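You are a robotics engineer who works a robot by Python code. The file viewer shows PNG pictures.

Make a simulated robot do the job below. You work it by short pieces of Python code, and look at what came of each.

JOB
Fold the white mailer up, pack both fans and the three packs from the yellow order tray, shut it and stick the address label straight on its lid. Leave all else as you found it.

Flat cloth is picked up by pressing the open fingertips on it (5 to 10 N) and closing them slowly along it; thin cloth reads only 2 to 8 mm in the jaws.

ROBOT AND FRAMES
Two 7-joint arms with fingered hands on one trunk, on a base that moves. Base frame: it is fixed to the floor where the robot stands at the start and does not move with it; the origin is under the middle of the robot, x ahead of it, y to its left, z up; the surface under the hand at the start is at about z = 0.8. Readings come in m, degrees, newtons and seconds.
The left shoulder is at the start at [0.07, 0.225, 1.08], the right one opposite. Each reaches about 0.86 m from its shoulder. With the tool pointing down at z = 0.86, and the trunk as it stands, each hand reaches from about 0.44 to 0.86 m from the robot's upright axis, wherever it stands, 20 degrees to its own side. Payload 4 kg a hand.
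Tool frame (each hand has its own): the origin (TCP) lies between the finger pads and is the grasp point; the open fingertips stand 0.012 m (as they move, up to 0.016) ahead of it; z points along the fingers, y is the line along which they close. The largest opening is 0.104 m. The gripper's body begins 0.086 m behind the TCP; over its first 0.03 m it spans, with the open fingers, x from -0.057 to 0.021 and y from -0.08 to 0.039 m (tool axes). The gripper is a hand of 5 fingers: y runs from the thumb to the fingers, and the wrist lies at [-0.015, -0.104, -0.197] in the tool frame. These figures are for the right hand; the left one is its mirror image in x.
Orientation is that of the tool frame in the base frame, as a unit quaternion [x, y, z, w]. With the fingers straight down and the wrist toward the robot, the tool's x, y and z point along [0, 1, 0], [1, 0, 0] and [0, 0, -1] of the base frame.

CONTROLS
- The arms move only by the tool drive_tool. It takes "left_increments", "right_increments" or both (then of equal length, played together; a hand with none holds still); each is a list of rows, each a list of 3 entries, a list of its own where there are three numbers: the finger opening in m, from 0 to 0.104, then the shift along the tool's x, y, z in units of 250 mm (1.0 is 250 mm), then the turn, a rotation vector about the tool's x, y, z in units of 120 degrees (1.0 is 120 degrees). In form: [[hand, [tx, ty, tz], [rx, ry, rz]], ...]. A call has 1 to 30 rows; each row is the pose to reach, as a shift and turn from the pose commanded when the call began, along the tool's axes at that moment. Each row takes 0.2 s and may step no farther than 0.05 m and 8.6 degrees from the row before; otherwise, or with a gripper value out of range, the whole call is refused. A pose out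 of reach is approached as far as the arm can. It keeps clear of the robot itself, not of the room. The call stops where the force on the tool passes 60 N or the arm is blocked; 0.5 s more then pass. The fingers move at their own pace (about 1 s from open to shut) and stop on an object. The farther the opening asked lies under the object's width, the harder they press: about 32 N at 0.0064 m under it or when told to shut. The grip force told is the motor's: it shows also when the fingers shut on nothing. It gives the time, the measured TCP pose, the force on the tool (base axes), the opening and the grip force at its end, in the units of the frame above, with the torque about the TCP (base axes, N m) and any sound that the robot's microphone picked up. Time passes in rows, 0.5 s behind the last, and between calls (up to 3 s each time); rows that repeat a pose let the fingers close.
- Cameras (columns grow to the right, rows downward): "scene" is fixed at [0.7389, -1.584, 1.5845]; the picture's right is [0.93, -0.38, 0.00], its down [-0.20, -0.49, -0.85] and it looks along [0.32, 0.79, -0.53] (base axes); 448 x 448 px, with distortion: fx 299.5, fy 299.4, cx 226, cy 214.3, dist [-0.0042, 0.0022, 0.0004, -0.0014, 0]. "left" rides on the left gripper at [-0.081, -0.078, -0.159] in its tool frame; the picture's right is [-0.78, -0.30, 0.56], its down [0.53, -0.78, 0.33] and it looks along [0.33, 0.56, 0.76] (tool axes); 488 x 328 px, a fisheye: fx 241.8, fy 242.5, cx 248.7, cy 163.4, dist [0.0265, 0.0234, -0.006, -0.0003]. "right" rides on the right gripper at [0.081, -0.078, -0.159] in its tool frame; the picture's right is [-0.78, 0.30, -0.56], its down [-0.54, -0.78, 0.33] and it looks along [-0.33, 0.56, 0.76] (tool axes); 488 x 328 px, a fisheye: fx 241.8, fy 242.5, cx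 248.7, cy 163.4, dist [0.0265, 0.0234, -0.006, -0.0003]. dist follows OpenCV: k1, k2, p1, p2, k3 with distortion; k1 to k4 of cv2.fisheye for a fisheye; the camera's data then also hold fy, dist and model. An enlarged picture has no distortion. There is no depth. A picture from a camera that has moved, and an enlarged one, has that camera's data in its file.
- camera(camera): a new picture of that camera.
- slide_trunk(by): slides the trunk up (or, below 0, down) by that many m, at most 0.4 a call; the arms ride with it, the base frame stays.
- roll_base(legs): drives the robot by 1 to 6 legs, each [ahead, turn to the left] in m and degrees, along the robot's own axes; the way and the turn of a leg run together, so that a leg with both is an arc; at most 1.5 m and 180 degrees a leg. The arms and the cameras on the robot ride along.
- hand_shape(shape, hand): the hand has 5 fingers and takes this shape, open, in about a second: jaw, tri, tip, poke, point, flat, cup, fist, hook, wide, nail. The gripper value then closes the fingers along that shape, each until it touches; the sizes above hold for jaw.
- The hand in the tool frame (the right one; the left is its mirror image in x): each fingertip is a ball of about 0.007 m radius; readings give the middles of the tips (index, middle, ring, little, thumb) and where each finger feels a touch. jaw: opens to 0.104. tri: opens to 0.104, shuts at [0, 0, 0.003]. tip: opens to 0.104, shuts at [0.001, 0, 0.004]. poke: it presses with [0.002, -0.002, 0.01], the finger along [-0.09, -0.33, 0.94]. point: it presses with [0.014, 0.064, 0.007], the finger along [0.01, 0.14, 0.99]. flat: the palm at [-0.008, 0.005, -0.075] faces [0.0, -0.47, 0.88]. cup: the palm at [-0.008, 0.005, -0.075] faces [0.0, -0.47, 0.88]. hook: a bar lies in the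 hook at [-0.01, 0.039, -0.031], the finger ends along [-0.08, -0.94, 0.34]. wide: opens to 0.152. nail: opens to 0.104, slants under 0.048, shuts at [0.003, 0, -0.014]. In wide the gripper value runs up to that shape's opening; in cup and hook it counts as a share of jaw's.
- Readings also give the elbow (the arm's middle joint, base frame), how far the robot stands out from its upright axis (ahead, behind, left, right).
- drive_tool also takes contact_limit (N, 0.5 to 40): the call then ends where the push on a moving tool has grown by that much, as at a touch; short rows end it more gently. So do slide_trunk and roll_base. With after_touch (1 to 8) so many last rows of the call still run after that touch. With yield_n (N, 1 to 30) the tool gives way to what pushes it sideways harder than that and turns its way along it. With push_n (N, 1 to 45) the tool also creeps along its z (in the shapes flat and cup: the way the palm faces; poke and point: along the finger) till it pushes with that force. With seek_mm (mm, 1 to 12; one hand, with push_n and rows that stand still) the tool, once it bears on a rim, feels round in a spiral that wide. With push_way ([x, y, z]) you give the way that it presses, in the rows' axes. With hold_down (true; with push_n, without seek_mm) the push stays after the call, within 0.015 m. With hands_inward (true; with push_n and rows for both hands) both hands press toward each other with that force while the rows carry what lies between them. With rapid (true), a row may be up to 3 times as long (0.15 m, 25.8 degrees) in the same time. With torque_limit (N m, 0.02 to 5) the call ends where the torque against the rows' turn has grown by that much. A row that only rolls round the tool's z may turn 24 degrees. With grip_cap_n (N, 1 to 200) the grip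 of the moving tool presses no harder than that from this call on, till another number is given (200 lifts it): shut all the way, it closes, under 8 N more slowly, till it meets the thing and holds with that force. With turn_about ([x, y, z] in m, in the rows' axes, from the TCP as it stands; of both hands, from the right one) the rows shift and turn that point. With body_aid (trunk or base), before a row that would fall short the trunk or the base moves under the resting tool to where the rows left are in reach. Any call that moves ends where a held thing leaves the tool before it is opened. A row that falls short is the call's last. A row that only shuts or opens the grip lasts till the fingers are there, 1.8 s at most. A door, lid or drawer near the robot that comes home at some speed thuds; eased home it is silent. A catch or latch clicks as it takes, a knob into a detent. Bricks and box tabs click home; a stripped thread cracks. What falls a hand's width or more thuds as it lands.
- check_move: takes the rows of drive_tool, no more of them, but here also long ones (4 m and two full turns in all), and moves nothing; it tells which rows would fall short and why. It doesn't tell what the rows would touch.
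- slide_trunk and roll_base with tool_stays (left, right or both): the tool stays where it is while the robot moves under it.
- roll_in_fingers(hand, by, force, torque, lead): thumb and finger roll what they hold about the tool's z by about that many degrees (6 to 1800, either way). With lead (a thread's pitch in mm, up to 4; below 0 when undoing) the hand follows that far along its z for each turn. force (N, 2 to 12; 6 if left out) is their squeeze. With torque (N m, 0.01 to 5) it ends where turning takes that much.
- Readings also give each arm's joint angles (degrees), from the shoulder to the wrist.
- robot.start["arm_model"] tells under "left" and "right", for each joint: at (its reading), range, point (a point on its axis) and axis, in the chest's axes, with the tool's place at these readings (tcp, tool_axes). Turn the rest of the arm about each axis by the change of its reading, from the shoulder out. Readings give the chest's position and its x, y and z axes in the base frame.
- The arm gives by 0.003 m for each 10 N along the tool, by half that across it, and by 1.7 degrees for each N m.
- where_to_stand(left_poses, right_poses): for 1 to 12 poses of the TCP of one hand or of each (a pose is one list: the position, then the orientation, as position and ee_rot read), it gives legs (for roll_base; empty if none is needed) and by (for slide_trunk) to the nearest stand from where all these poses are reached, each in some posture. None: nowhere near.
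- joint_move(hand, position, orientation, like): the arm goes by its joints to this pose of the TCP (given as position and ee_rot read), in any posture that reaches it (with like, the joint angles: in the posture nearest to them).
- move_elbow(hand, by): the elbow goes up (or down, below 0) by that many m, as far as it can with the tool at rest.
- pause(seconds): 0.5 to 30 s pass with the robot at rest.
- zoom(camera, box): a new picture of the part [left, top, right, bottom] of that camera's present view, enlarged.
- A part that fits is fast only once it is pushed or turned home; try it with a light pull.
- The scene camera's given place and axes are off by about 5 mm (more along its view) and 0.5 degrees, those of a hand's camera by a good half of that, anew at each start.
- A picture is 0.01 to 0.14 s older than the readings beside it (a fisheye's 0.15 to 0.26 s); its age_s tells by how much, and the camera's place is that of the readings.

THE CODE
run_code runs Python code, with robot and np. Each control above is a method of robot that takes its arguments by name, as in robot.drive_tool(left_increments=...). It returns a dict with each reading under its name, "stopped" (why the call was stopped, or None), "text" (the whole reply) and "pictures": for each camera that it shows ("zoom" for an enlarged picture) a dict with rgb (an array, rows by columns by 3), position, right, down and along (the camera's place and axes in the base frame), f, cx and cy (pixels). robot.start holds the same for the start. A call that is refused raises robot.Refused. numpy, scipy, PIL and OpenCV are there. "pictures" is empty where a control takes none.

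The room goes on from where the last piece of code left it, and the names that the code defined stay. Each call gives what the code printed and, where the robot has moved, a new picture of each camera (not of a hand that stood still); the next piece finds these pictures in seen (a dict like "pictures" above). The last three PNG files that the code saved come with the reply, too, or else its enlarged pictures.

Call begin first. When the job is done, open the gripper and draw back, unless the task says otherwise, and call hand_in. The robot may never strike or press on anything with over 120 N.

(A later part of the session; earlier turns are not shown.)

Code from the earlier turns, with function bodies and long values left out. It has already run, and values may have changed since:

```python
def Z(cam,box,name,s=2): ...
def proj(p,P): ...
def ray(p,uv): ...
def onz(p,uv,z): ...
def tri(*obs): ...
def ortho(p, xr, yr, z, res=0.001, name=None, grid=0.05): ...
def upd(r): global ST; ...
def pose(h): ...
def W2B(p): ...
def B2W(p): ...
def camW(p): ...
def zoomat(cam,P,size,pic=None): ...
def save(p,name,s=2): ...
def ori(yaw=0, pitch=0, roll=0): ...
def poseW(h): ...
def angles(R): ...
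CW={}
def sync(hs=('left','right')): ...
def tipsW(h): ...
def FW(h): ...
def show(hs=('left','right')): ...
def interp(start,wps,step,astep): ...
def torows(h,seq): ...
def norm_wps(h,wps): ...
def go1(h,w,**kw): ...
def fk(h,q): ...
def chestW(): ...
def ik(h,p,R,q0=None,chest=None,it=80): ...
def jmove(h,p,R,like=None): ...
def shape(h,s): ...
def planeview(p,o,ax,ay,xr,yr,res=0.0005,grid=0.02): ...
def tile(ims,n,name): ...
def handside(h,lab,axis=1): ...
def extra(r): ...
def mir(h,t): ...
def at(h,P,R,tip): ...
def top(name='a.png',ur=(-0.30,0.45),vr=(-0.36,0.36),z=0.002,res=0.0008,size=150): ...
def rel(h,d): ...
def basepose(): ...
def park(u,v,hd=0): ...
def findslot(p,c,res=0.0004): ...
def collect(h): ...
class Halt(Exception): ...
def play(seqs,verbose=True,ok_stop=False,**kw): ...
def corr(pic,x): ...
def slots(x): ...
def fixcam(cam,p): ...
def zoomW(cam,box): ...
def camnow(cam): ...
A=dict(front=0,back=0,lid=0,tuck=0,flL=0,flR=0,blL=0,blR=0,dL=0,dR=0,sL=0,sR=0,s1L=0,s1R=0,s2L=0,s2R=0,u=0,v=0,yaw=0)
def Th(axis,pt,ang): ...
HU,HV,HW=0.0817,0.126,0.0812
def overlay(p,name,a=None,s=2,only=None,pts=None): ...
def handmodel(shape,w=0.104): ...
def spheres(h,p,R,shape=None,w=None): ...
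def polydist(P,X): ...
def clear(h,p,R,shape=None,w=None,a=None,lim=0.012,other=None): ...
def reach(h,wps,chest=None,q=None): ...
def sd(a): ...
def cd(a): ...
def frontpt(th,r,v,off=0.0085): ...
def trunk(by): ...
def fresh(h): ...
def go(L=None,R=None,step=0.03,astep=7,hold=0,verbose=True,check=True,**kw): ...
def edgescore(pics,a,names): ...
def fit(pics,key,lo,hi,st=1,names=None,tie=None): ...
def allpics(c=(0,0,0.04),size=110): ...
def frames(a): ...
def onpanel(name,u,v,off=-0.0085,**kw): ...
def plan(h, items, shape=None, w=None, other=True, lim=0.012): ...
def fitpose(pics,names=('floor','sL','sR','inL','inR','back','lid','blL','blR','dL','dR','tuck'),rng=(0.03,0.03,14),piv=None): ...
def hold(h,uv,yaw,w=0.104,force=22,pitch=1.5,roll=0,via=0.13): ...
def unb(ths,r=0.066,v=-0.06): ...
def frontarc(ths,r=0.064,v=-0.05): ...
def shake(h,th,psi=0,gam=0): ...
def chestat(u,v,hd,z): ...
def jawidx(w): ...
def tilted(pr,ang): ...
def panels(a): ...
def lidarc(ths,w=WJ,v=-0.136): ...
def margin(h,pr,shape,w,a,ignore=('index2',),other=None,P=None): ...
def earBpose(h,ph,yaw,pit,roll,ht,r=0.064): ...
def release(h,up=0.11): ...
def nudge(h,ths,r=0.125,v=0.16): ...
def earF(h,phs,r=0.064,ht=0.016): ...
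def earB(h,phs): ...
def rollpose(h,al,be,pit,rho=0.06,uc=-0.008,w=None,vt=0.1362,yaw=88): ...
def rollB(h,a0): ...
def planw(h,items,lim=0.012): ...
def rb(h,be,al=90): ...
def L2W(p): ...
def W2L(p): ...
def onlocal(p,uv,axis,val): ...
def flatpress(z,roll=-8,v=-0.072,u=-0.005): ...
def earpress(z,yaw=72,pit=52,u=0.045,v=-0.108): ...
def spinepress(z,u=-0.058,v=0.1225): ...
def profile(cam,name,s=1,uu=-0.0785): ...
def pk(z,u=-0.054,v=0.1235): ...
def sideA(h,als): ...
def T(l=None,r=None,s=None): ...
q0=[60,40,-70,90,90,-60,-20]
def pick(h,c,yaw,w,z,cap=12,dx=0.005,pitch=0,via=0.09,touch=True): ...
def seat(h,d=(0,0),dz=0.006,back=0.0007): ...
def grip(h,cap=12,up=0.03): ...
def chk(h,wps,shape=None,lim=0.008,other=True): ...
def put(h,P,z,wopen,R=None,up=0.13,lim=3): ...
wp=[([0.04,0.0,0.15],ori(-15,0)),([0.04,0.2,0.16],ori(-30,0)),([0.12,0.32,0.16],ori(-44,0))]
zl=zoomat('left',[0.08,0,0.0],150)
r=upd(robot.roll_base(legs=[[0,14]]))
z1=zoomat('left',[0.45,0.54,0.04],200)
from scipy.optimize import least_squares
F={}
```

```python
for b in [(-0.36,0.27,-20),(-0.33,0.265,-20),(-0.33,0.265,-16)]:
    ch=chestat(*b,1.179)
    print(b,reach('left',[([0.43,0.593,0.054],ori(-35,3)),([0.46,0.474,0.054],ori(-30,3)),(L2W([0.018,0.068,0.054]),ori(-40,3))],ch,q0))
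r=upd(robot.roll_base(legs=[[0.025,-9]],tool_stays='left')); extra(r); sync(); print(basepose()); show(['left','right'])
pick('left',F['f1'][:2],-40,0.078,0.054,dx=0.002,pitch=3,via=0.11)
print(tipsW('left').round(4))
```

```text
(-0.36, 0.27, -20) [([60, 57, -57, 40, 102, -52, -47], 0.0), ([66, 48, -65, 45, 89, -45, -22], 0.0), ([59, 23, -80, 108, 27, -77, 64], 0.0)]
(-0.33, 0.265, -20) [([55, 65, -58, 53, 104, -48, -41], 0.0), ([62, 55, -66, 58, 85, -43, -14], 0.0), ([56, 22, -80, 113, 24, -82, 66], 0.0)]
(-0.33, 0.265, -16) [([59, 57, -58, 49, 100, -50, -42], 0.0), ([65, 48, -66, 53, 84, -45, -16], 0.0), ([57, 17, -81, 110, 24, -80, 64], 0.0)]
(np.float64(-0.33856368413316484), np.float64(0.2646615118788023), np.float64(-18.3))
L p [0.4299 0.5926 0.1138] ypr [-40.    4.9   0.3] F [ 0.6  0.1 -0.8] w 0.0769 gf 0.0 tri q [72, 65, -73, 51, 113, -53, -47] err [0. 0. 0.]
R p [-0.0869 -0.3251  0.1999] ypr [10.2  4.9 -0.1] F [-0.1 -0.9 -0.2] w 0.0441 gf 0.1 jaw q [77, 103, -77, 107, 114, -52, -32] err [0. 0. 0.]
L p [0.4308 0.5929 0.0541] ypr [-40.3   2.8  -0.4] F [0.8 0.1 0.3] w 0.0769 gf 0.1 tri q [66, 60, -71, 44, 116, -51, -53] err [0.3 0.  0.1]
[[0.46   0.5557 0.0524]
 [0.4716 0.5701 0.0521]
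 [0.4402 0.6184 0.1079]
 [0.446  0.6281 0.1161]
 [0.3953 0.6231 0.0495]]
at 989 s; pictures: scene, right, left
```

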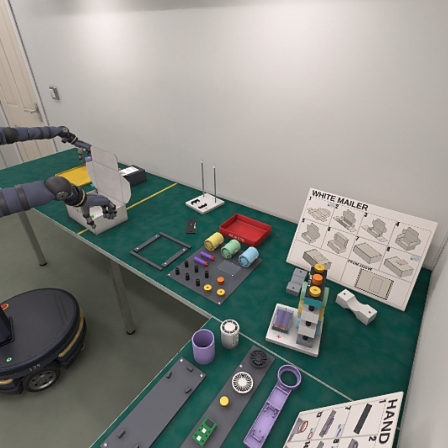

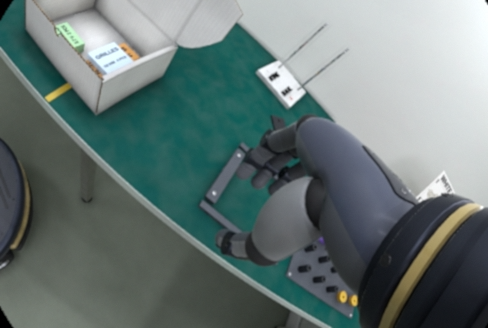

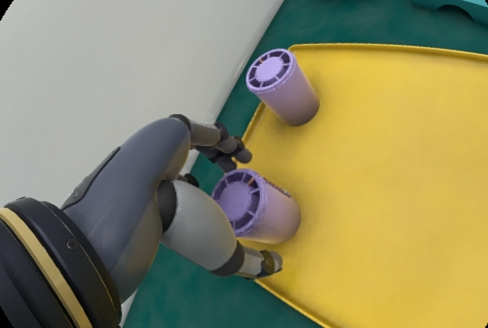

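```python
pl=camnow('left'); c=onz(pl,(240,200),0.071); print(c, onz(pl,(270.5,70),0.071))
sync('left'); p,R=CW['left']; tgt=np.r_[c[:2]-R.apply([0.002,0,0])[:2],0.052]
print(tgt-p)
if np.linalg.norm(tgt-p)<0.007:
    go1('left',[(tgt,)],step=0.002,hold=1)
    go1('left',[(None,None,0.06)],hold=2,verbose=False)
    g0=grip('left',12); print(g0)
```

```text
[0.4265393 0.5937347 0.071    ] [0.45856527 0.478784   0.071     ]
[-0.00550581 -0.00064704 -0.0021    ]
L p [0.4232 0.5924 0.0519] ypr [-40.2   2.9  -0.4] F [ 0.8  0.9 -0.9] w 0.0769 gf 0.2 tri q [65, 62, -72, 47, 115, -50, -52] err [-2.   0.1 -0.1]
  touch left [[-0.0061, 0.0205, 0.0045], [0.0079, 0.0239, 0.0032], None, None, [0.001, -0.0262, 0.0032]]
L p [0.4233 0.5923 0.0519] ypr [-40.3   2.9  -0.4] F [-0.7 -0.2 -0.5] w 0.0416 gf 12.0 tri q [65, 62, -72, 46, 115, -50, -52] err [-1.9  0.1 -0.1]
[[0.4358, 0.5708, 0.0482], [0.4507, 0.5794, 0.0496], [0.4317, 0.6178, 0.1129], [0.4385, 0.6268, 0.1192], [0.4003, 0.6123, 0.0477]]
  touch left [[-0.0056, 0.0193, 0.0041], [0.008, 0.0242, 0.0036], None, None, [0.0011, -0.0257, 0.0034]]
L p [0.4242 0.5937 0.0823] ypr [-40.3   3.   -0.5] F [-0.5  0.1  0.6] w 0.0409 gf 11.8 tri q [68, 63, -71, 49, 113, -53, -48] err [0.9 1.4 0.4]
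[0.42333201 0.59230424 0.0519    ]
at 995 s; pictures: scene, left
```

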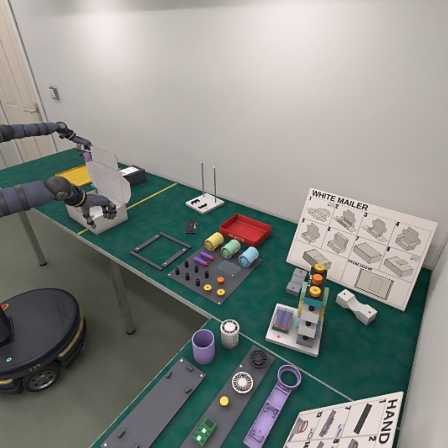

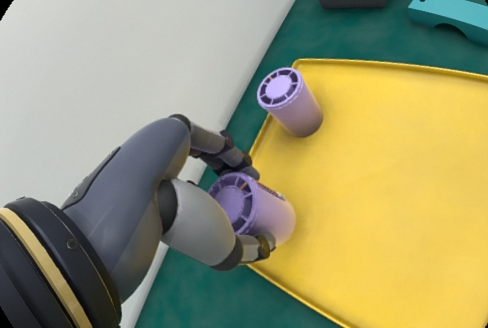

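```python
Rp=ori(-42,3); off=Rp.apply([0.004,-0.002,0]); off[2]=0
P=L2W([0.018,0.068,0.0])-off
wp=[([0.41,0.58,0.16],),([0.12,0.38,0.17],Rp),([0.06,0.24,0.17],),(P+[-0.015,0.02,0.165],),(P+[0,0,0.155],Rp)]
if not chk('left',wp):
    go1('left',wp,hold=2)
pics=allpics((0.08,0,0.08),120)
fitpose(pics,names=('floor','front','sL','sR','inL','inR','back'),rng=(0.003,0.003,1))
p,R=poseW('left'); c=p+off
th=np.linspace(0,2*np.pi,16); circ=np.array([[c[0]+0.024*np.cos(t),c[1]+0.024*np.sin(t),z] for t in th for z in (p[2]-0.049,p[2]+0.019)])
ims=[overlay(p_,None,s=(1.5 if i else 1.5),pts=circ) for i,p_ in enumerate(pics)]
tile(ims,2,'a.png')
```

```text
[0.105 0.345 0.17 ] [-42.   3.   0.] [67, 80, -69, 144, 60, -62, 46] 0.006 {}
[0.098 0.328 0.17 ] [-42.   3.   0.] [56, 74, -57, 144, 58, -69, 47] 0.01 {}
[0.09 0.31 0.17] [-42.   3.   0.] [43, 63, -41, 144, 56, -81, 45] 0.013 {}
[0.082 0.292 0.17 ] [-42.   3.   0.] [34, 48, -29, 144, 50, -96, 39] 0.014 {}
[0.075 0.275 0.17 ] [-42.   3.   0.] [29, 32, -23, 144, 42, -109, 32] 0.015 {}
[0.068 0.258 0.17 ] [-42.   3.   0.] [28, 23, -24, 144, 34, -115, 28] 0.014 {}
[0.06 0.24 0.17] [-42.   3.   0.] [31, 23, -30, 144, 32, -115, 33] 0.011 {}
[(-4302, array([ 0.0815,  0.0083, -3.1642])), (-4302, array([ 0.0814,  0.0085, -3.1749])), (-4282, array([ 0.0818,  0.0091, -3.0409]))]
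at 995 s; pictures: a.png
```

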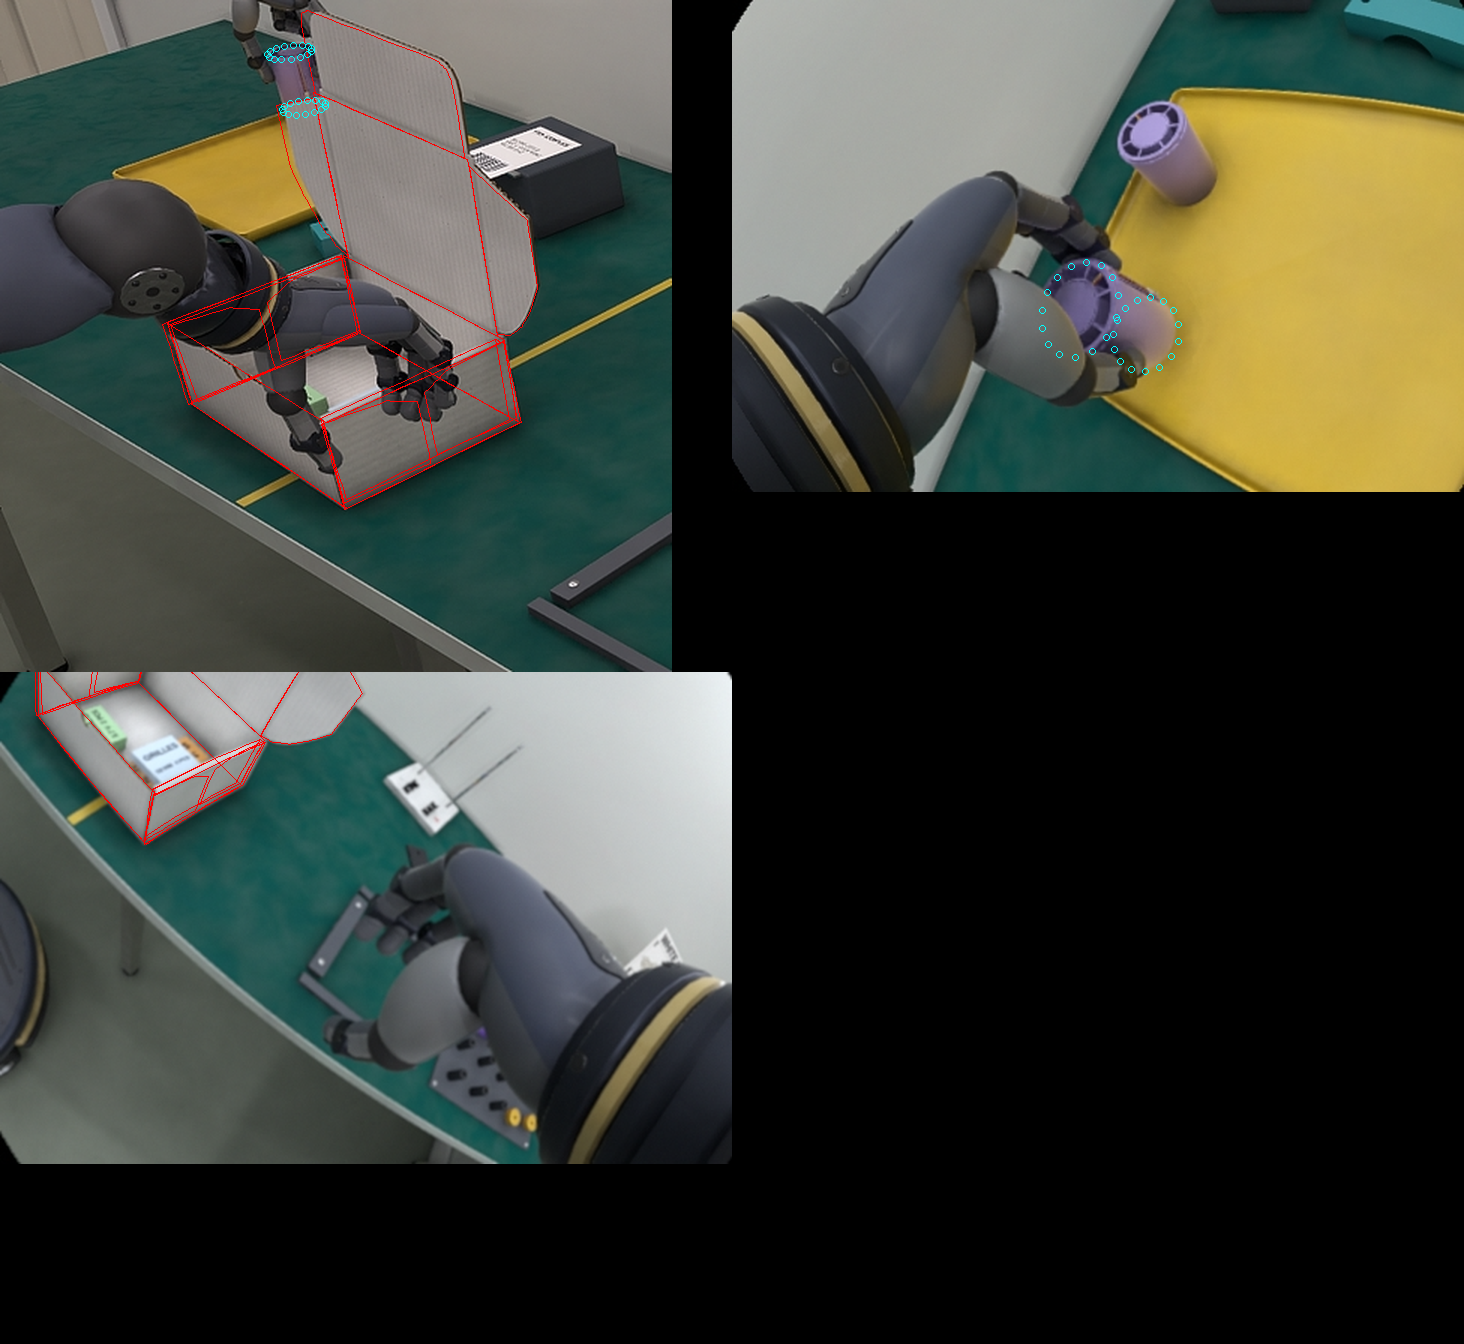

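```python
P=L2W([0.018,0.068,0.0])-off
wp=[([0.41,0.58,0.16],),([0.2,0.44,0.16],ori(-80,3)),([0.08,0.3,0.16],ori(-88,3)),([0.06,0.2,0.16],ori(-75,3)),(P+[-0.015,0.02,0.16],ori(-50,3)),(P+[0,0,0.155],Rp)]
if not chk('left',wp):
    go1('left',wp,hold=2)
    pics=allpics((0.08,0,0.08),120)
    fitpose(pics,names=('floor','front','sL','sR','inL','inR','back'),rng=(0.003,0.003,1))
    p,R=poseW('left'); c=p+off
    th=np.linspace(0,2*np.pi,16); circ=np.array([[c[0]+0.024*np.cos(t),c[1]+0.024*np.sin(t),z] for t in th for z in (p[2]-0.049,p[2]+0.019,0.003)])
    ims=[overlay(p_,None,s=(1.5 if i else 1.5),pts=circ) for i,p_ in enumerate(pics)]
    tile(ims,2,'a.png')
```

```text
touch left [[-0.0065, 0.0203, 0.0044], [0.0091, 0.024, 0.0037], None, None, [0.0015, -0.0251, 0.0032]]
  touch left [[-0.0061, 0.0206, 0.0032], [0.0089, 0.0246, 0.0037], None, None, [0.001, -0.0248, 0.0028]]
L p [0.1052 0.0702 0.153 ] ypr [-41.7   3.    0. ] F [-0.2 -0.6 -1.3] w 0.0413 gf 12.1 tri q [76, 21, -82, 115, 42, -84, 69] err [ 3.2 -0.7 -2. ]
[(-6338, array([ 0.0802,  0.0048, -3.4239])), (-6335, array([ 0.08  ,  0.0048, -3.3697])), (-6333, array([ 0.08  ,  0.0045, -3.3358]))]
at 1002 s; pictures: scene, left, a.png
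```

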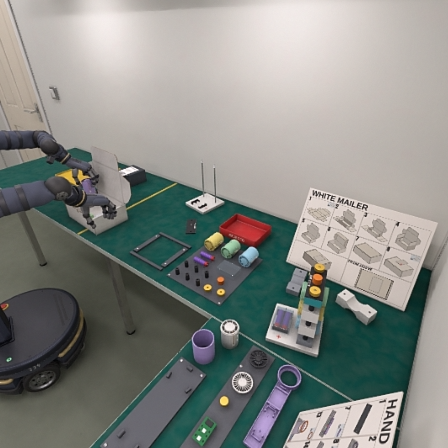

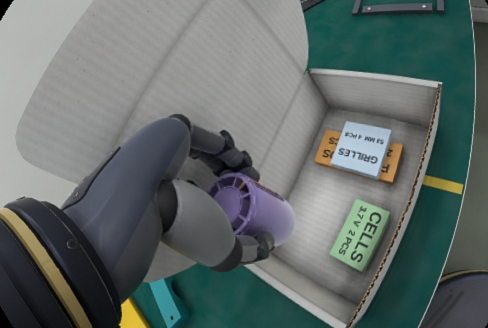

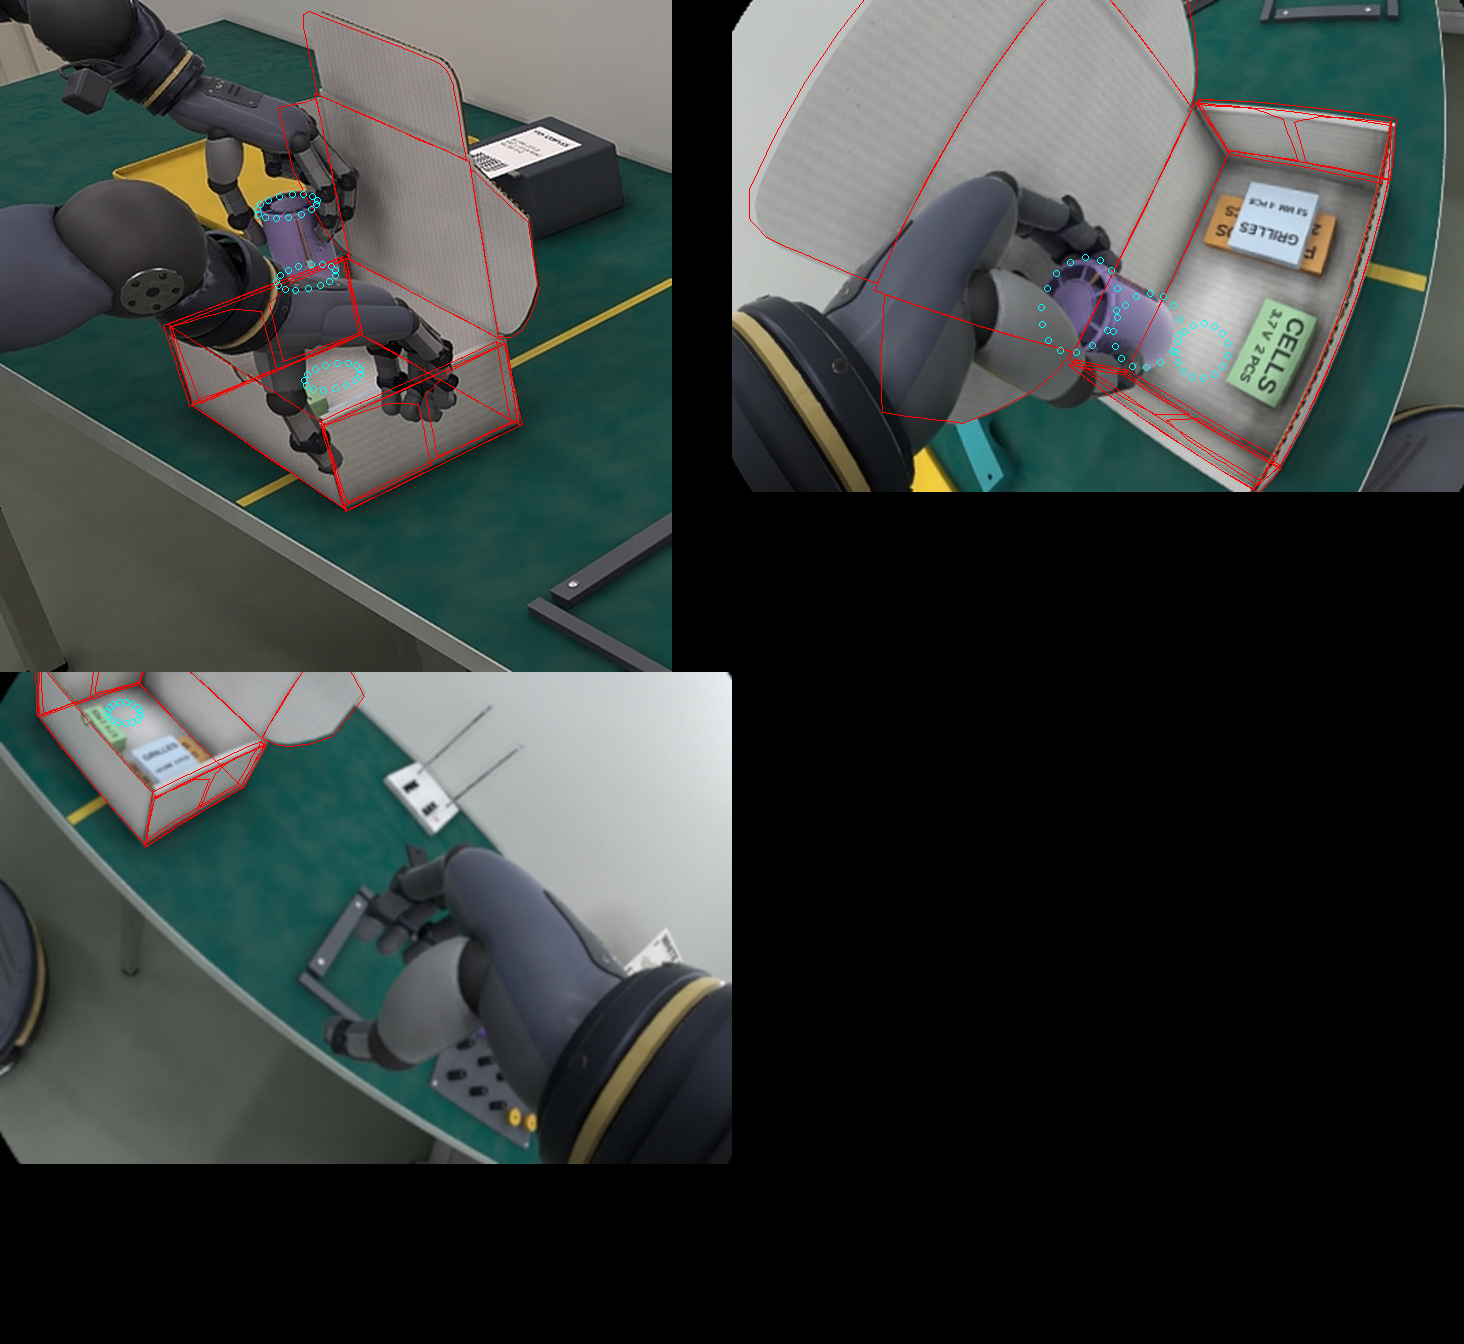

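```python
A.update(u=0.081,v=0.008,yaw=-3.5)
put('left',L2W([0.019,0.068,0.0])-off,0.051,0.06,Rp,up=0.135,lim=2)
zl=zoomat('left',[0.09,0.03,0.03],200); save(zl,'a.png',1.5)
wp=[([0.06,0.2,0.15],ori(-75,3)),([0.08,0.3,0.15],ori(-88,3),0.078),([0.2,0.42,0.15],ori(-80,3)),([0.455,0.476,0.115],ori(-35,3))]
if not chk('left',wp):
    go1('left',wp,verbose=False)
    pick('left',(0.459,0.477),-35,0.078,0.053,dx=0.003,pitch=3,via=0.11)
```

```text
>> stopped in row 9 (left hand): the force on the tool changed by as much as was asked; the commanded pose now lies on the row's line, as far along as the tool got
  touch left [[-0.0056, 0.0198, 0.0037], [0.0093, 0.0253, 0.0034], None, None, [0.0014, -0.0252, 0.0034]]
L p [0.1024 0.0714 0.0494] ypr [-42.4   3.    0.2] F [0.4 0.2 0.1] w 0.041 gf 12.1 tri q [66, 22, -89, 111, 29, -75, 71] err [0. 0. 0.]
L p [0.1024 0.0714 0.0492] ypr [-42.4   2.9   0.1] F [ 0.7 -0.6 -0.2] w 0.0594 gf 0.2 tri q [66, 22, -89, 111, 29, -75, 71] err [ 0.   0.  -0.2]
L p [0.1037 0.0712 0.1356] ypr [-42.4   3.    0. ] F [ 0.9 -0.2  0.8] w 0.0594 gf 0.1 tri q [74, 21, -82, 116, 40, -83, 68] err [ 1.3 -0.2  0.6]
L p [0.4573 0.4742 0.0545] ypr [-35.3   3.3  -0.1] F [-0.4 -0.6 -0.6] w 0.0775 gf 0.0 tri q [70, 52, -78, 52, 100, -42, -26] err [ 0.1 -0.3  1.5]
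at 1020 s; pictures: scene, left, a.png
```

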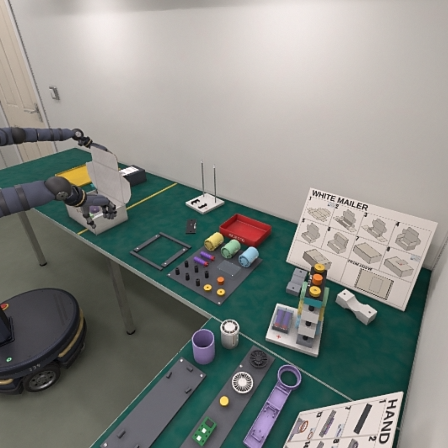

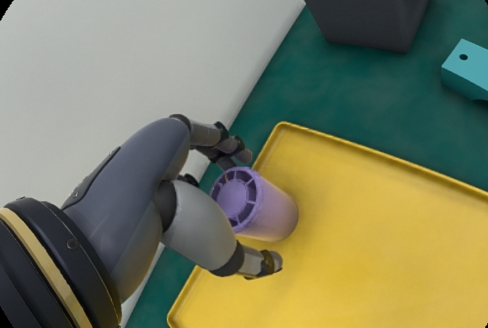

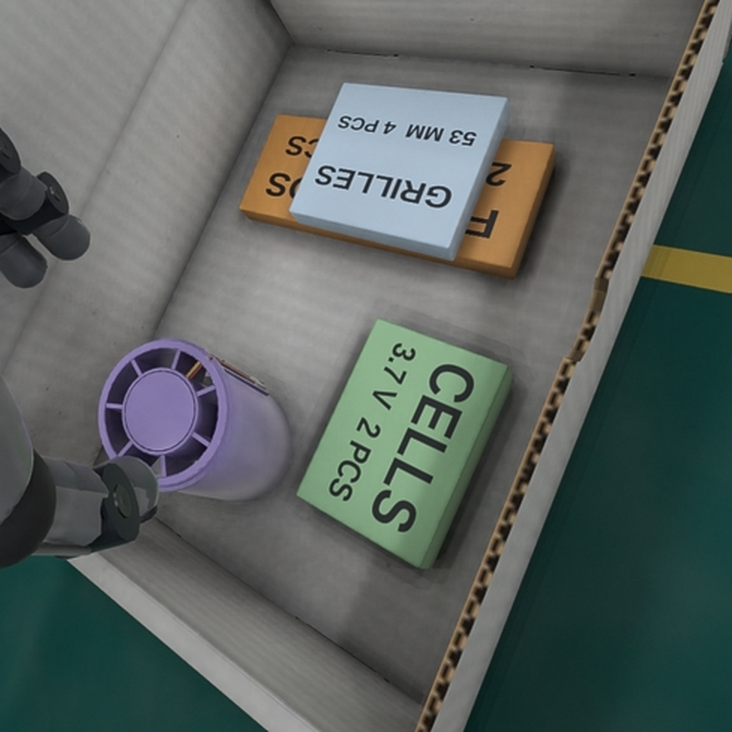

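```python
s_=lambda x:(np.array(x)+.5)/1.5-.5
cB=onz(zl,s_((160,411)),0.0705); print('fanB',cB,W2L(cB))
print('blue edge',[onz(zl,s_(x),0.031).round(4) for x in[(290,213),(450,250)]],'orange edge',[onz(zl,s_(x),0.017).round(4) for x in[(240,208),(512,268)]],'green',onz(zl,s_((378,320)),0.023).round(4))
pl=camnow('left'); c=onz(pl,(236,197),0.071); print(c)
sync('left'); p,R=CW['left']; tgt=np.r_[c[:2]-R.apply([0.003,0,0])[:2],0.052]
print(tgt-p)
assert np.linalg.norm(tgt-p)<0.007
go1('left',[(tgt,)],step=0.002,hold=1)
go1('left',[(None,None,0.06)],hold=2,verbose=False)
g0=grip('left',12); print(g0)
```

```text
fanB [0.10864785 0.0789072  0.0705    ] [0.0232675  0.07246281 0.0705    ]
blue edge [array([ 0.1087, -0.0162,  0.031 ]), array([ 0.0469, -0.014 ,  0.031 ])] orange edge [array([ 0.1395, -0.0187,  0.017 ]), array([ 0.0295, -0.0166,  0.017 ])] green [0.0643 0.016  0.023 ]
[0.4590097  0.47326795 0.071     ]
[-6.23097438e-05 -3.42447391e-03 -2.50000000e-03]
L p [0.4566 0.4709 0.0506] ypr [-35.3   3.2  -0.2] F [-0.2  0.4 -0.1] w 0.0775 gf 0.1 tri q [69, 52, -78, 52, 99, -42, -26] err [-0.7  0.1 -1.4]
  touch left [[-0.0056, 0.0207, 0.0035], [0.0075, 0.0248, 0.0028], None, None, [0.0013, -0.0256, 0.0032]]
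L p [0.4566 0.4707 0.0504] ypr [-35.3   3.3  -0.1] F [ 0.3  0.4 -0.3] w 0.0428 gf 12.2 tri q [69, 52, -78, 52, 99, -42, -26] err [-0.6 -0.1 -1.6]
[[0.4707, 0.4498, 0.0476], [0.4861, 0.4617, 0.0483], [0.4622, 0.4976, 0.112], [0.4686, 0.5065, 0.1183], [0.4313, 0.4885, 0.0452]]
  touch left [[-0.0056, 0.0199, 0.0042], [0.0082, 0.0244, 0.0037], None, None, [0.0004, -0.0275, 0.0034]]
L p [0.4552 0.4714 0.0807] ypr [-35.3   3.3  -0.1] F [-0.2 -0.6 -0.4] w 0.0426 gf 12.5 tri q [74, 54, -80, 55, 99, -44, -23] err [-1.4  0.8  0.3]
[0.45663797 0.47067261 0.0504    ]
at 1026 s; pictures: scene, left
```

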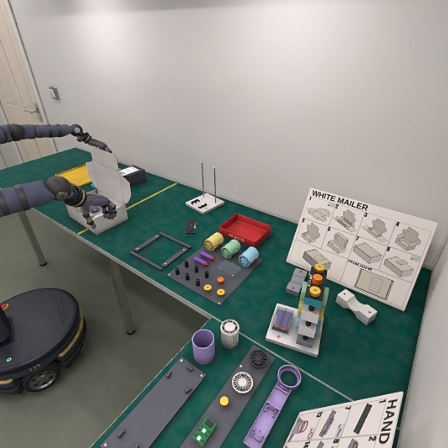

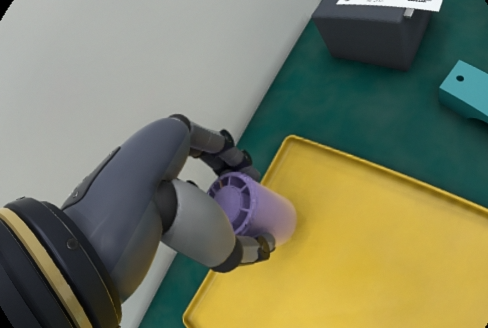

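```python
Rp=ori(-35,3.3); off=Rp.apply([0.004,-0.002,0]); off[2]=0
P=np.array([0.101,0.0175,0])-off
wp=[([0.44,0.47,0.16],),([0.2,0.42,0.16],ori(-80,3)),([0.08,0.3,0.16],ori(-88,3)),([0.06,0.2,0.16],ori(-75,3)),(P+[-0.015,0.03,0.16],ori(-45,3)),(P+[0,0,0.14],Rp)]
assert not chk('left',wp)
go1('left',wp,hold=2)
put('left',P,0.0495,0.06,Rp,up=0.135,lim=2)
zl=zoomat('left',[0.09,0.02,0.03],220); save(zl,'a.png',1.5)
```

```text
touch left [[-0.0058, 0.0194, 0.0039], [0.0087, 0.0231, 0.0033], None, None, [0.0019, -0.0271, 0.0029]]
  touch left [[-0.0066, 0.0204, 0.0036], [0.0085, 0.0242, 0.003], None, None, [0.0023, -0.0255, 0.0023]]
L p [0.1011 0.0119 0.1397] ypr [-35.    3.   -0.2] F [-0.1 -0.9 -1.3] w 0.0417 gf 12.3 tri q [78, 9, -86, 104, 40, -86, 77] err [ 0.7 -1.2 -0.3]
  >> stopped in row 9 (left hand): the force on the tool changed by as much as was asked; the commanded pose now lies on the row's line, as far along as the tool got
  touch left [[-0.0058, 0.0207, 0.0036], [0.0083, 0.0238, 0.0028], None, None, [0.0008, -0.0264, 0.0033]]
L p [0.101  0.0134 0.0498] ypr [-35.   3.  -0.] F [ 0.2 -0.   0.9] w 0.0418 gf 11.6 tri q [70, 9, -93, 100, 30, -79, 80] err [0. 0. 0.]
L p [0.101  0.0133 0.0495] ypr [-35.1   3.   -0.2] F [0.4 0.  0.6] w 0.059 gf 0.1 tri q [70, 9, -93, 100, 30, -79, 80] err [ 0.1 -0.1 -0.3]
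L p [0.0985 0.0153 0.1349] ypr [-35.1   3.   -0.2] F [ 0.2  0.6 -0.5] w 0.059 gf 0.0 tri q [76, 10, -86, 105, 38, -86, 77] err [-2.5  2.  -0.1]
at 1042 s; pictures: scene, left, a.png
```

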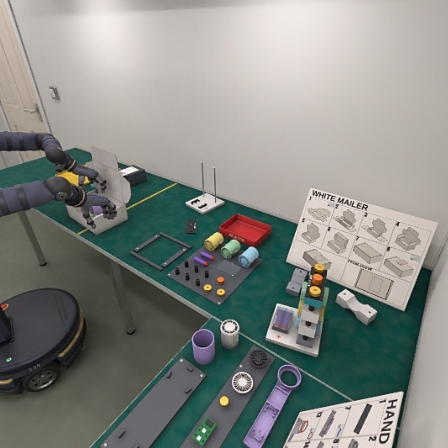

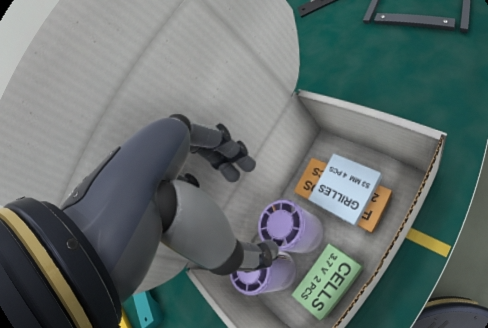

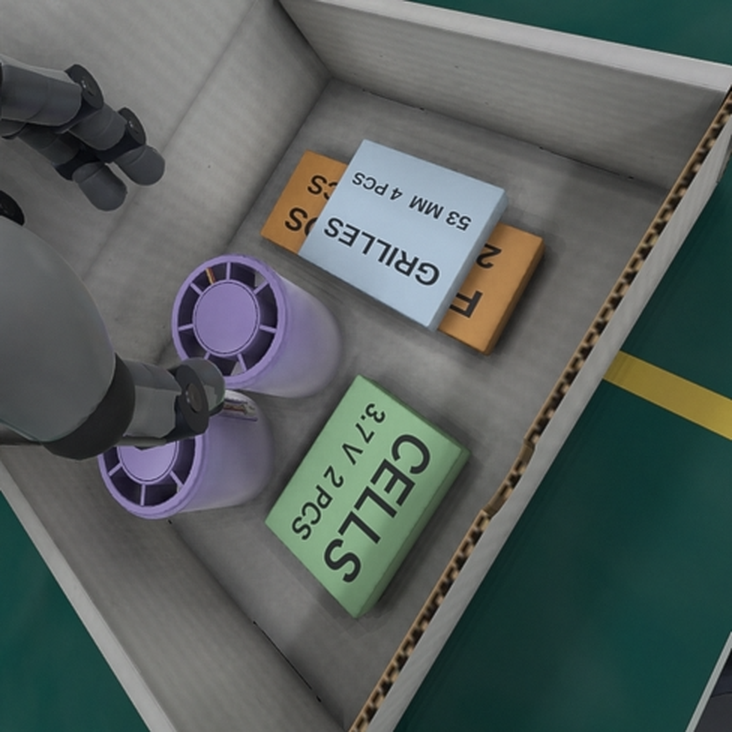

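```python
go1('left',[([0.06,0.10,0.16],ori(-55,3)),([0.06,0.22,0.17],ori(-78,3)),([0.08,0.33,0.17],ori(-85,3))],verbose=False)
trunk(0.17)
show(['left','right'])
park(-0.43,0.039,-3.5)
show(['left','right'])
flat=dict(A); flat.update({k:0 for k in flat if k not in()})
Pn=panels(flat)
for k in('lid','tuck','dR','back','front','inR','spR'): print(k,(Pn[k][:,:2]-([HU+HW,0] if k in('lid','tuck','dR') else 0)).round(4).tolist())
print(HU,HW)
```

```text
chest z 1.3438
L p [0.0768 0.3314 0.3394] ypr [-85.    3.2   0.5] F [ 0.1 -0.2  0.5] w 0.0593 gf 0.0 tri q [80, 81, -82, 136, 97, -50, -15] err [0. 0. 0.]
R p [-0.0864 -0.3248  0.3703] ypr [10.2  5.  -0. ] F [0.1 0.3 0.6] w 0.0441 gf 0.1 jaw q [76, 103, -76, 107, 114, -52, -33] err [0. 0. 0.]
[[0, np.float64(86.2425858263764)], [np.float64(-0.24348247945740673), 0], [0, np.float64(-71.44258582637643)]]
(np.float64(-0.4299993905245615), np.float64(0.04209576519547657), np.float64(-4.800000000000001))
L p [-0.0451  0.2025  0.3397] ypr [-71.5   3.    0.2] F [-0.1  0.4 -0.1] w 0.0593 gf 0.0 tri q [80, 81, -82, 136, 97, -51, -15] err [0. 0. 0.]
R p [-0.0509 -0.4744  0.3702] ypr [23.6  5.  -0. ] F [-1.3 -0.5 -0.3] w 0.0441 gf 0.1 jaw q [76, 103, -76, 107, 114, -52, -33] err [0. 0. 0.]
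lid [[0.0, -0.115], [0.0, 0.115], [0.16, 0.115], [0.16, -0.115]]
tuck [[0.16, -0.111], [0.16, 0.111], [0.22, 0.111], [0.232, 0.106], [0.237, 0.094], [0.237, -0.094], [0.232, -0.106], [0.22, -0.111]]
dR [[0.002, -0.115], [0.008, -0.135], [0.022, -0.154], [0.045, -0.173], [0.07, -0.188], [0.129, -0.188], [0.154, -0.115]]
back [[0.0817, -0.123], [0.0817, 0.123], [0.1629, 0.123], [0.1629, -0.123]]
front [[-0.0817, -0.123], [-0.0817, 0.123], [-0.1629, 0.123], [-0.1629, -0.123]]
inR [[-0.08, -0.214], [0.08, -0.214], [0.077, -0.293], [-0.077, -0.293]]
spR [[-0.08, -0.207], [0.08, -0.207], [0.08, -0.214], [-0.08, -0.214]]
0.0817 0.0812
at 1057 s; pictures: scene, right, left
```

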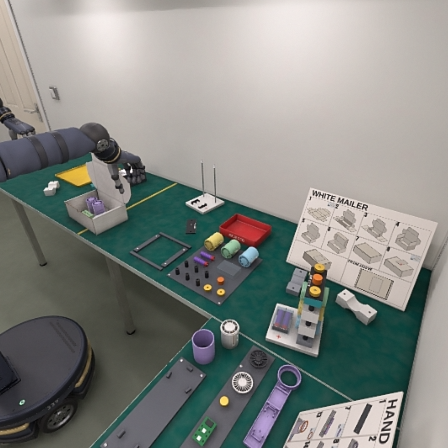

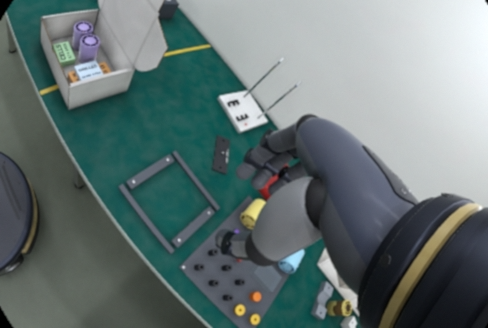

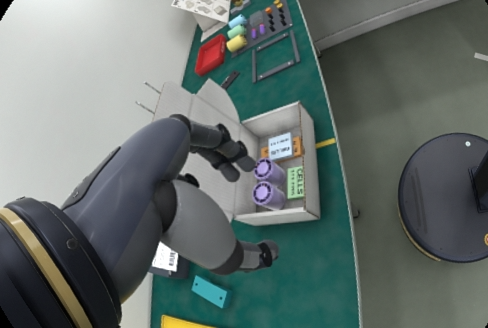

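```python
shape('left','jaw'); sync()
L=[([0.03,0.27,0.33],ori(-25,30),0.06)]; Rr=[([0.02,-0.25,0.33],ori(18,30),0.06)]
print(chk('left',L),chk('right',Rr))
go(L=L,R=Rr,hold=2)
pics=allpics((0.1,0,0.15),130)
fitpose(pics,names=('floor','front','sL','sR','inL','inR','back'),rng=(0.003,0.003,1))
ims=[overlay(p,None,s=(1.5 if i else 1.5)) for i,p in enumerate(pics)]
tile(ims,2,'a.png')
```

```text
0 0
L p [0.0289 0.2721 0.3309] ypr [-25.   29.9  -0. ] F [-0.5  0.3 -0.7] w 0.059 gf 0.0 jaw q [78, 96, -103, 141, 0, -27, 81] err [-1.1  2.1  0.9]
R p [ 0.0195 -0.2496  0.3303] ypr [17.9 29.8 -0.1] F [-0.1  0.1  0.2] w 0.0601 gf 0.0 jaw q [70, 87, -91, 135, 7, -27, 76] err [-0.5  0.4  0.3]
[(-7140, array([ 0.0818,  0.0097, -3.3445])), (-7139, array([ 0.0819,  0.0098, -3.5098])), (-7005, array([ 0.0842,  0.01  , -4.1826]))]
at 1060 s; pictures: scene, right, left, a.png
```

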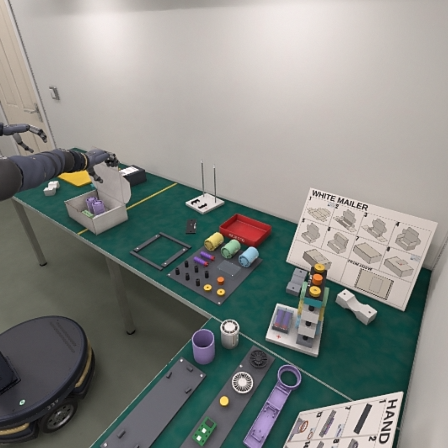

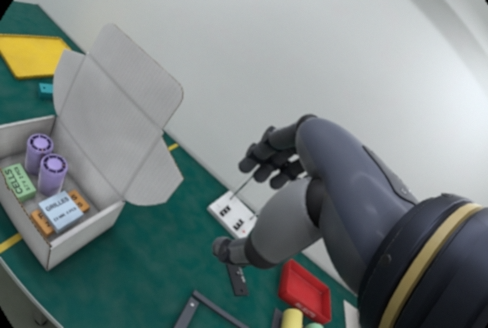

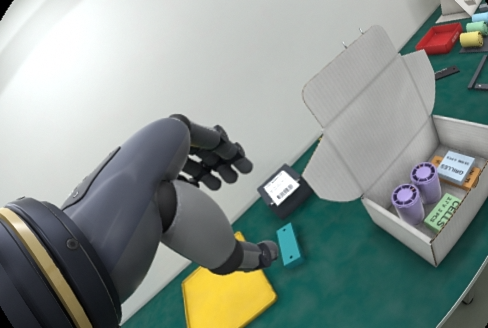

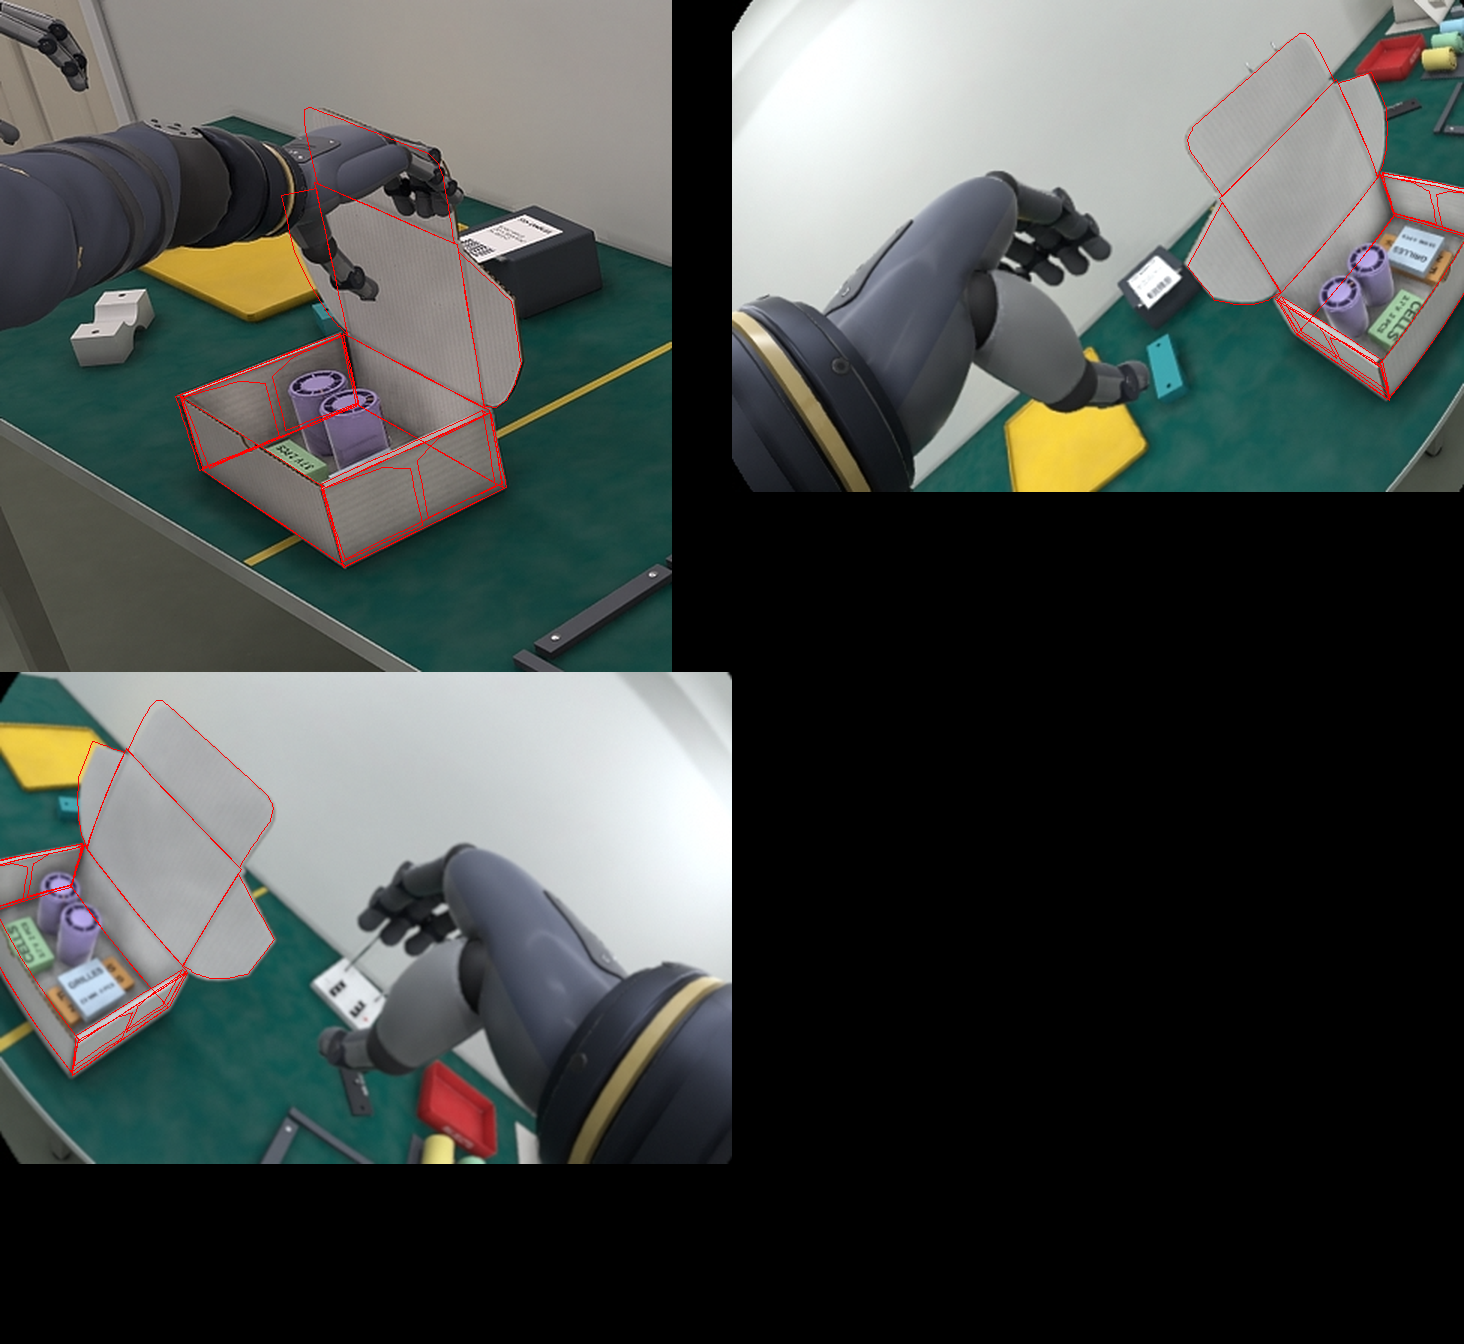

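```python
fit(pics,'lid',-6,6,0.5,names=['lid','dL','dR','tuck']); fit(pics,'tuck',-8,8,1); fit(pics,'dL',-10,10,1); fit(pics,'dR',-10,10,1)
U1=HU+HW
def tuckpose(th,t=0.062,v=0.006,w=None,pit=None):
    P=onpanel('tuck',U1+0.16+t,v,off=0,tuck=th)
    R=ori(A['yaw'],np.interp(th,[0,30,100],[10,38,78]) if pit is None else pit)
    return (th,at('right',P,R,[0,0,0.003])+(w,),{'tuck':th})
it=[tuckpose(th,w=0.0) for th in (0,15,30,45,60,75,90,100)]
for zc in (1.344,1.25):
    ch=chestat(*basepose(),zc); print(zc,reach('right',[x[1] for x in it],ch))
planw('right',it);
```

```text
lid [(-2.5, 3446), (-1.0, 3413)] med 2825
tuck [(1.0, 847)] med 695
dL [(-3.0, 871)] med 690
dR [(2.0, 996)] med 744
1.344 [([78, 16, -86, 93, 33, -80, 79], 0.0), ([76, 18, -92, 103, 14, -83, 90], 0.0), ([73, 18, -100, 108, -6, -89, 99], 0.0), ([70, 17, -105, 108, -18, -94, 103], 0.0), ([67, 15, -111, 105, -30, -98, 108], 0.0), ([63, 13, -116, 100, -40, -102, 112], 0.0), ([60, 10, -120, 91, -49, -105, 117], 0.0), ([57, 8, -122, 84, -54, -107, 120], 0.0)]
1.25 [([89, 16, -83, 94, 44, -85, 75], 0.0), ([87, 18, -89, 106, 27, -87, 87], 0.0), ([85, 19, -96, 113, 8, -93, 96], 0.0), ([83, 18, -102, 116, -4, -97, 101], 0.0), ([81, 16, -109, 116, -17, -102, 105], 0.0), ([78, 14, -115, 112, -28, -107, 108], 0.0), ([75, 11, -121, 106, -38, -111, 112], 0.0), ([72, 9, -124, 101, -44, -113, 114], 0.0)]
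0 [78, 15, -86, 92, 33, -80, 79]  {'tuck': ('little2', -2)}
15 [76, 17, -92, 102, 14, -83, 90]  {'tuck': ('little2', -1)}
30 [73, 17, -100, 107, -5, -89, 99]  {'tuck': ('little2', -1)}
45 [70, 16, -105, 107, -18, -93, 103]  {'tuck': ('thumb2', -1)}
60 [67, 15, -111, 105, -30, -98, 108]  {'tuck': ('index2', -1)}
75 [63, 12, -116, 99, -40, -101, 112]  {'tuck': ('index2', -1)}
90 [60, 10, -120, 90, -49, -105, 117]  {'tuck': ('index2', -1)}
100 [57, 7, -122, 83, -54, -107, 120]  {'tuck': ('index2', -1)}
at 1060 s; pictures: none, as the robot has not moved
```

```python
A.update(lid=-1.5,tuck=0,dL=0,dR=0)
def tuckpose(th,t=0.061,v=-0.04,w=None,pit=None):
    P=onpanel('tuck',U1+0.16+t,v,off=0,tuck=th)
    R=ori(A['yaw'],np.interp(th,[0,30,100],[8,38,76]) if pit is None else pit)
    return (th,at('right',P,R,[0,0,0.003])+(w,),{'tuck':th})
p,R,_=tuckpose(0)[1]
wp=[([0.06,-0.14,0.37],ori(5,15),0.05),(p+[-0.005,0,0.05],R,0.05)]
assert not chk('right',wp)
go1('right',wp,hold=1,verbose=False); sync('right')
go1('right',[(p,R)],step=0.01,hold=2)
pics=allpics((0.16,-0.03,0.28),80)
ims=[overlay(p,None,s=(1.5 if i else 1.5)) for i,p in enumerate(pics)]
tile(ims,2,'a.png')
```

```text
R p [ 0.1769 -0.0338  0.3054] ypr [-3.4  8.3 -0.1] F [-0.7  0.7 -0.3] w 0.0496 gf 0.1 jaw q [83, 22, -91, 97, 39, -76, 80] err [-0.1  2.1 -0.1]
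at 1065 s; pictures: scene, right, a.png
```

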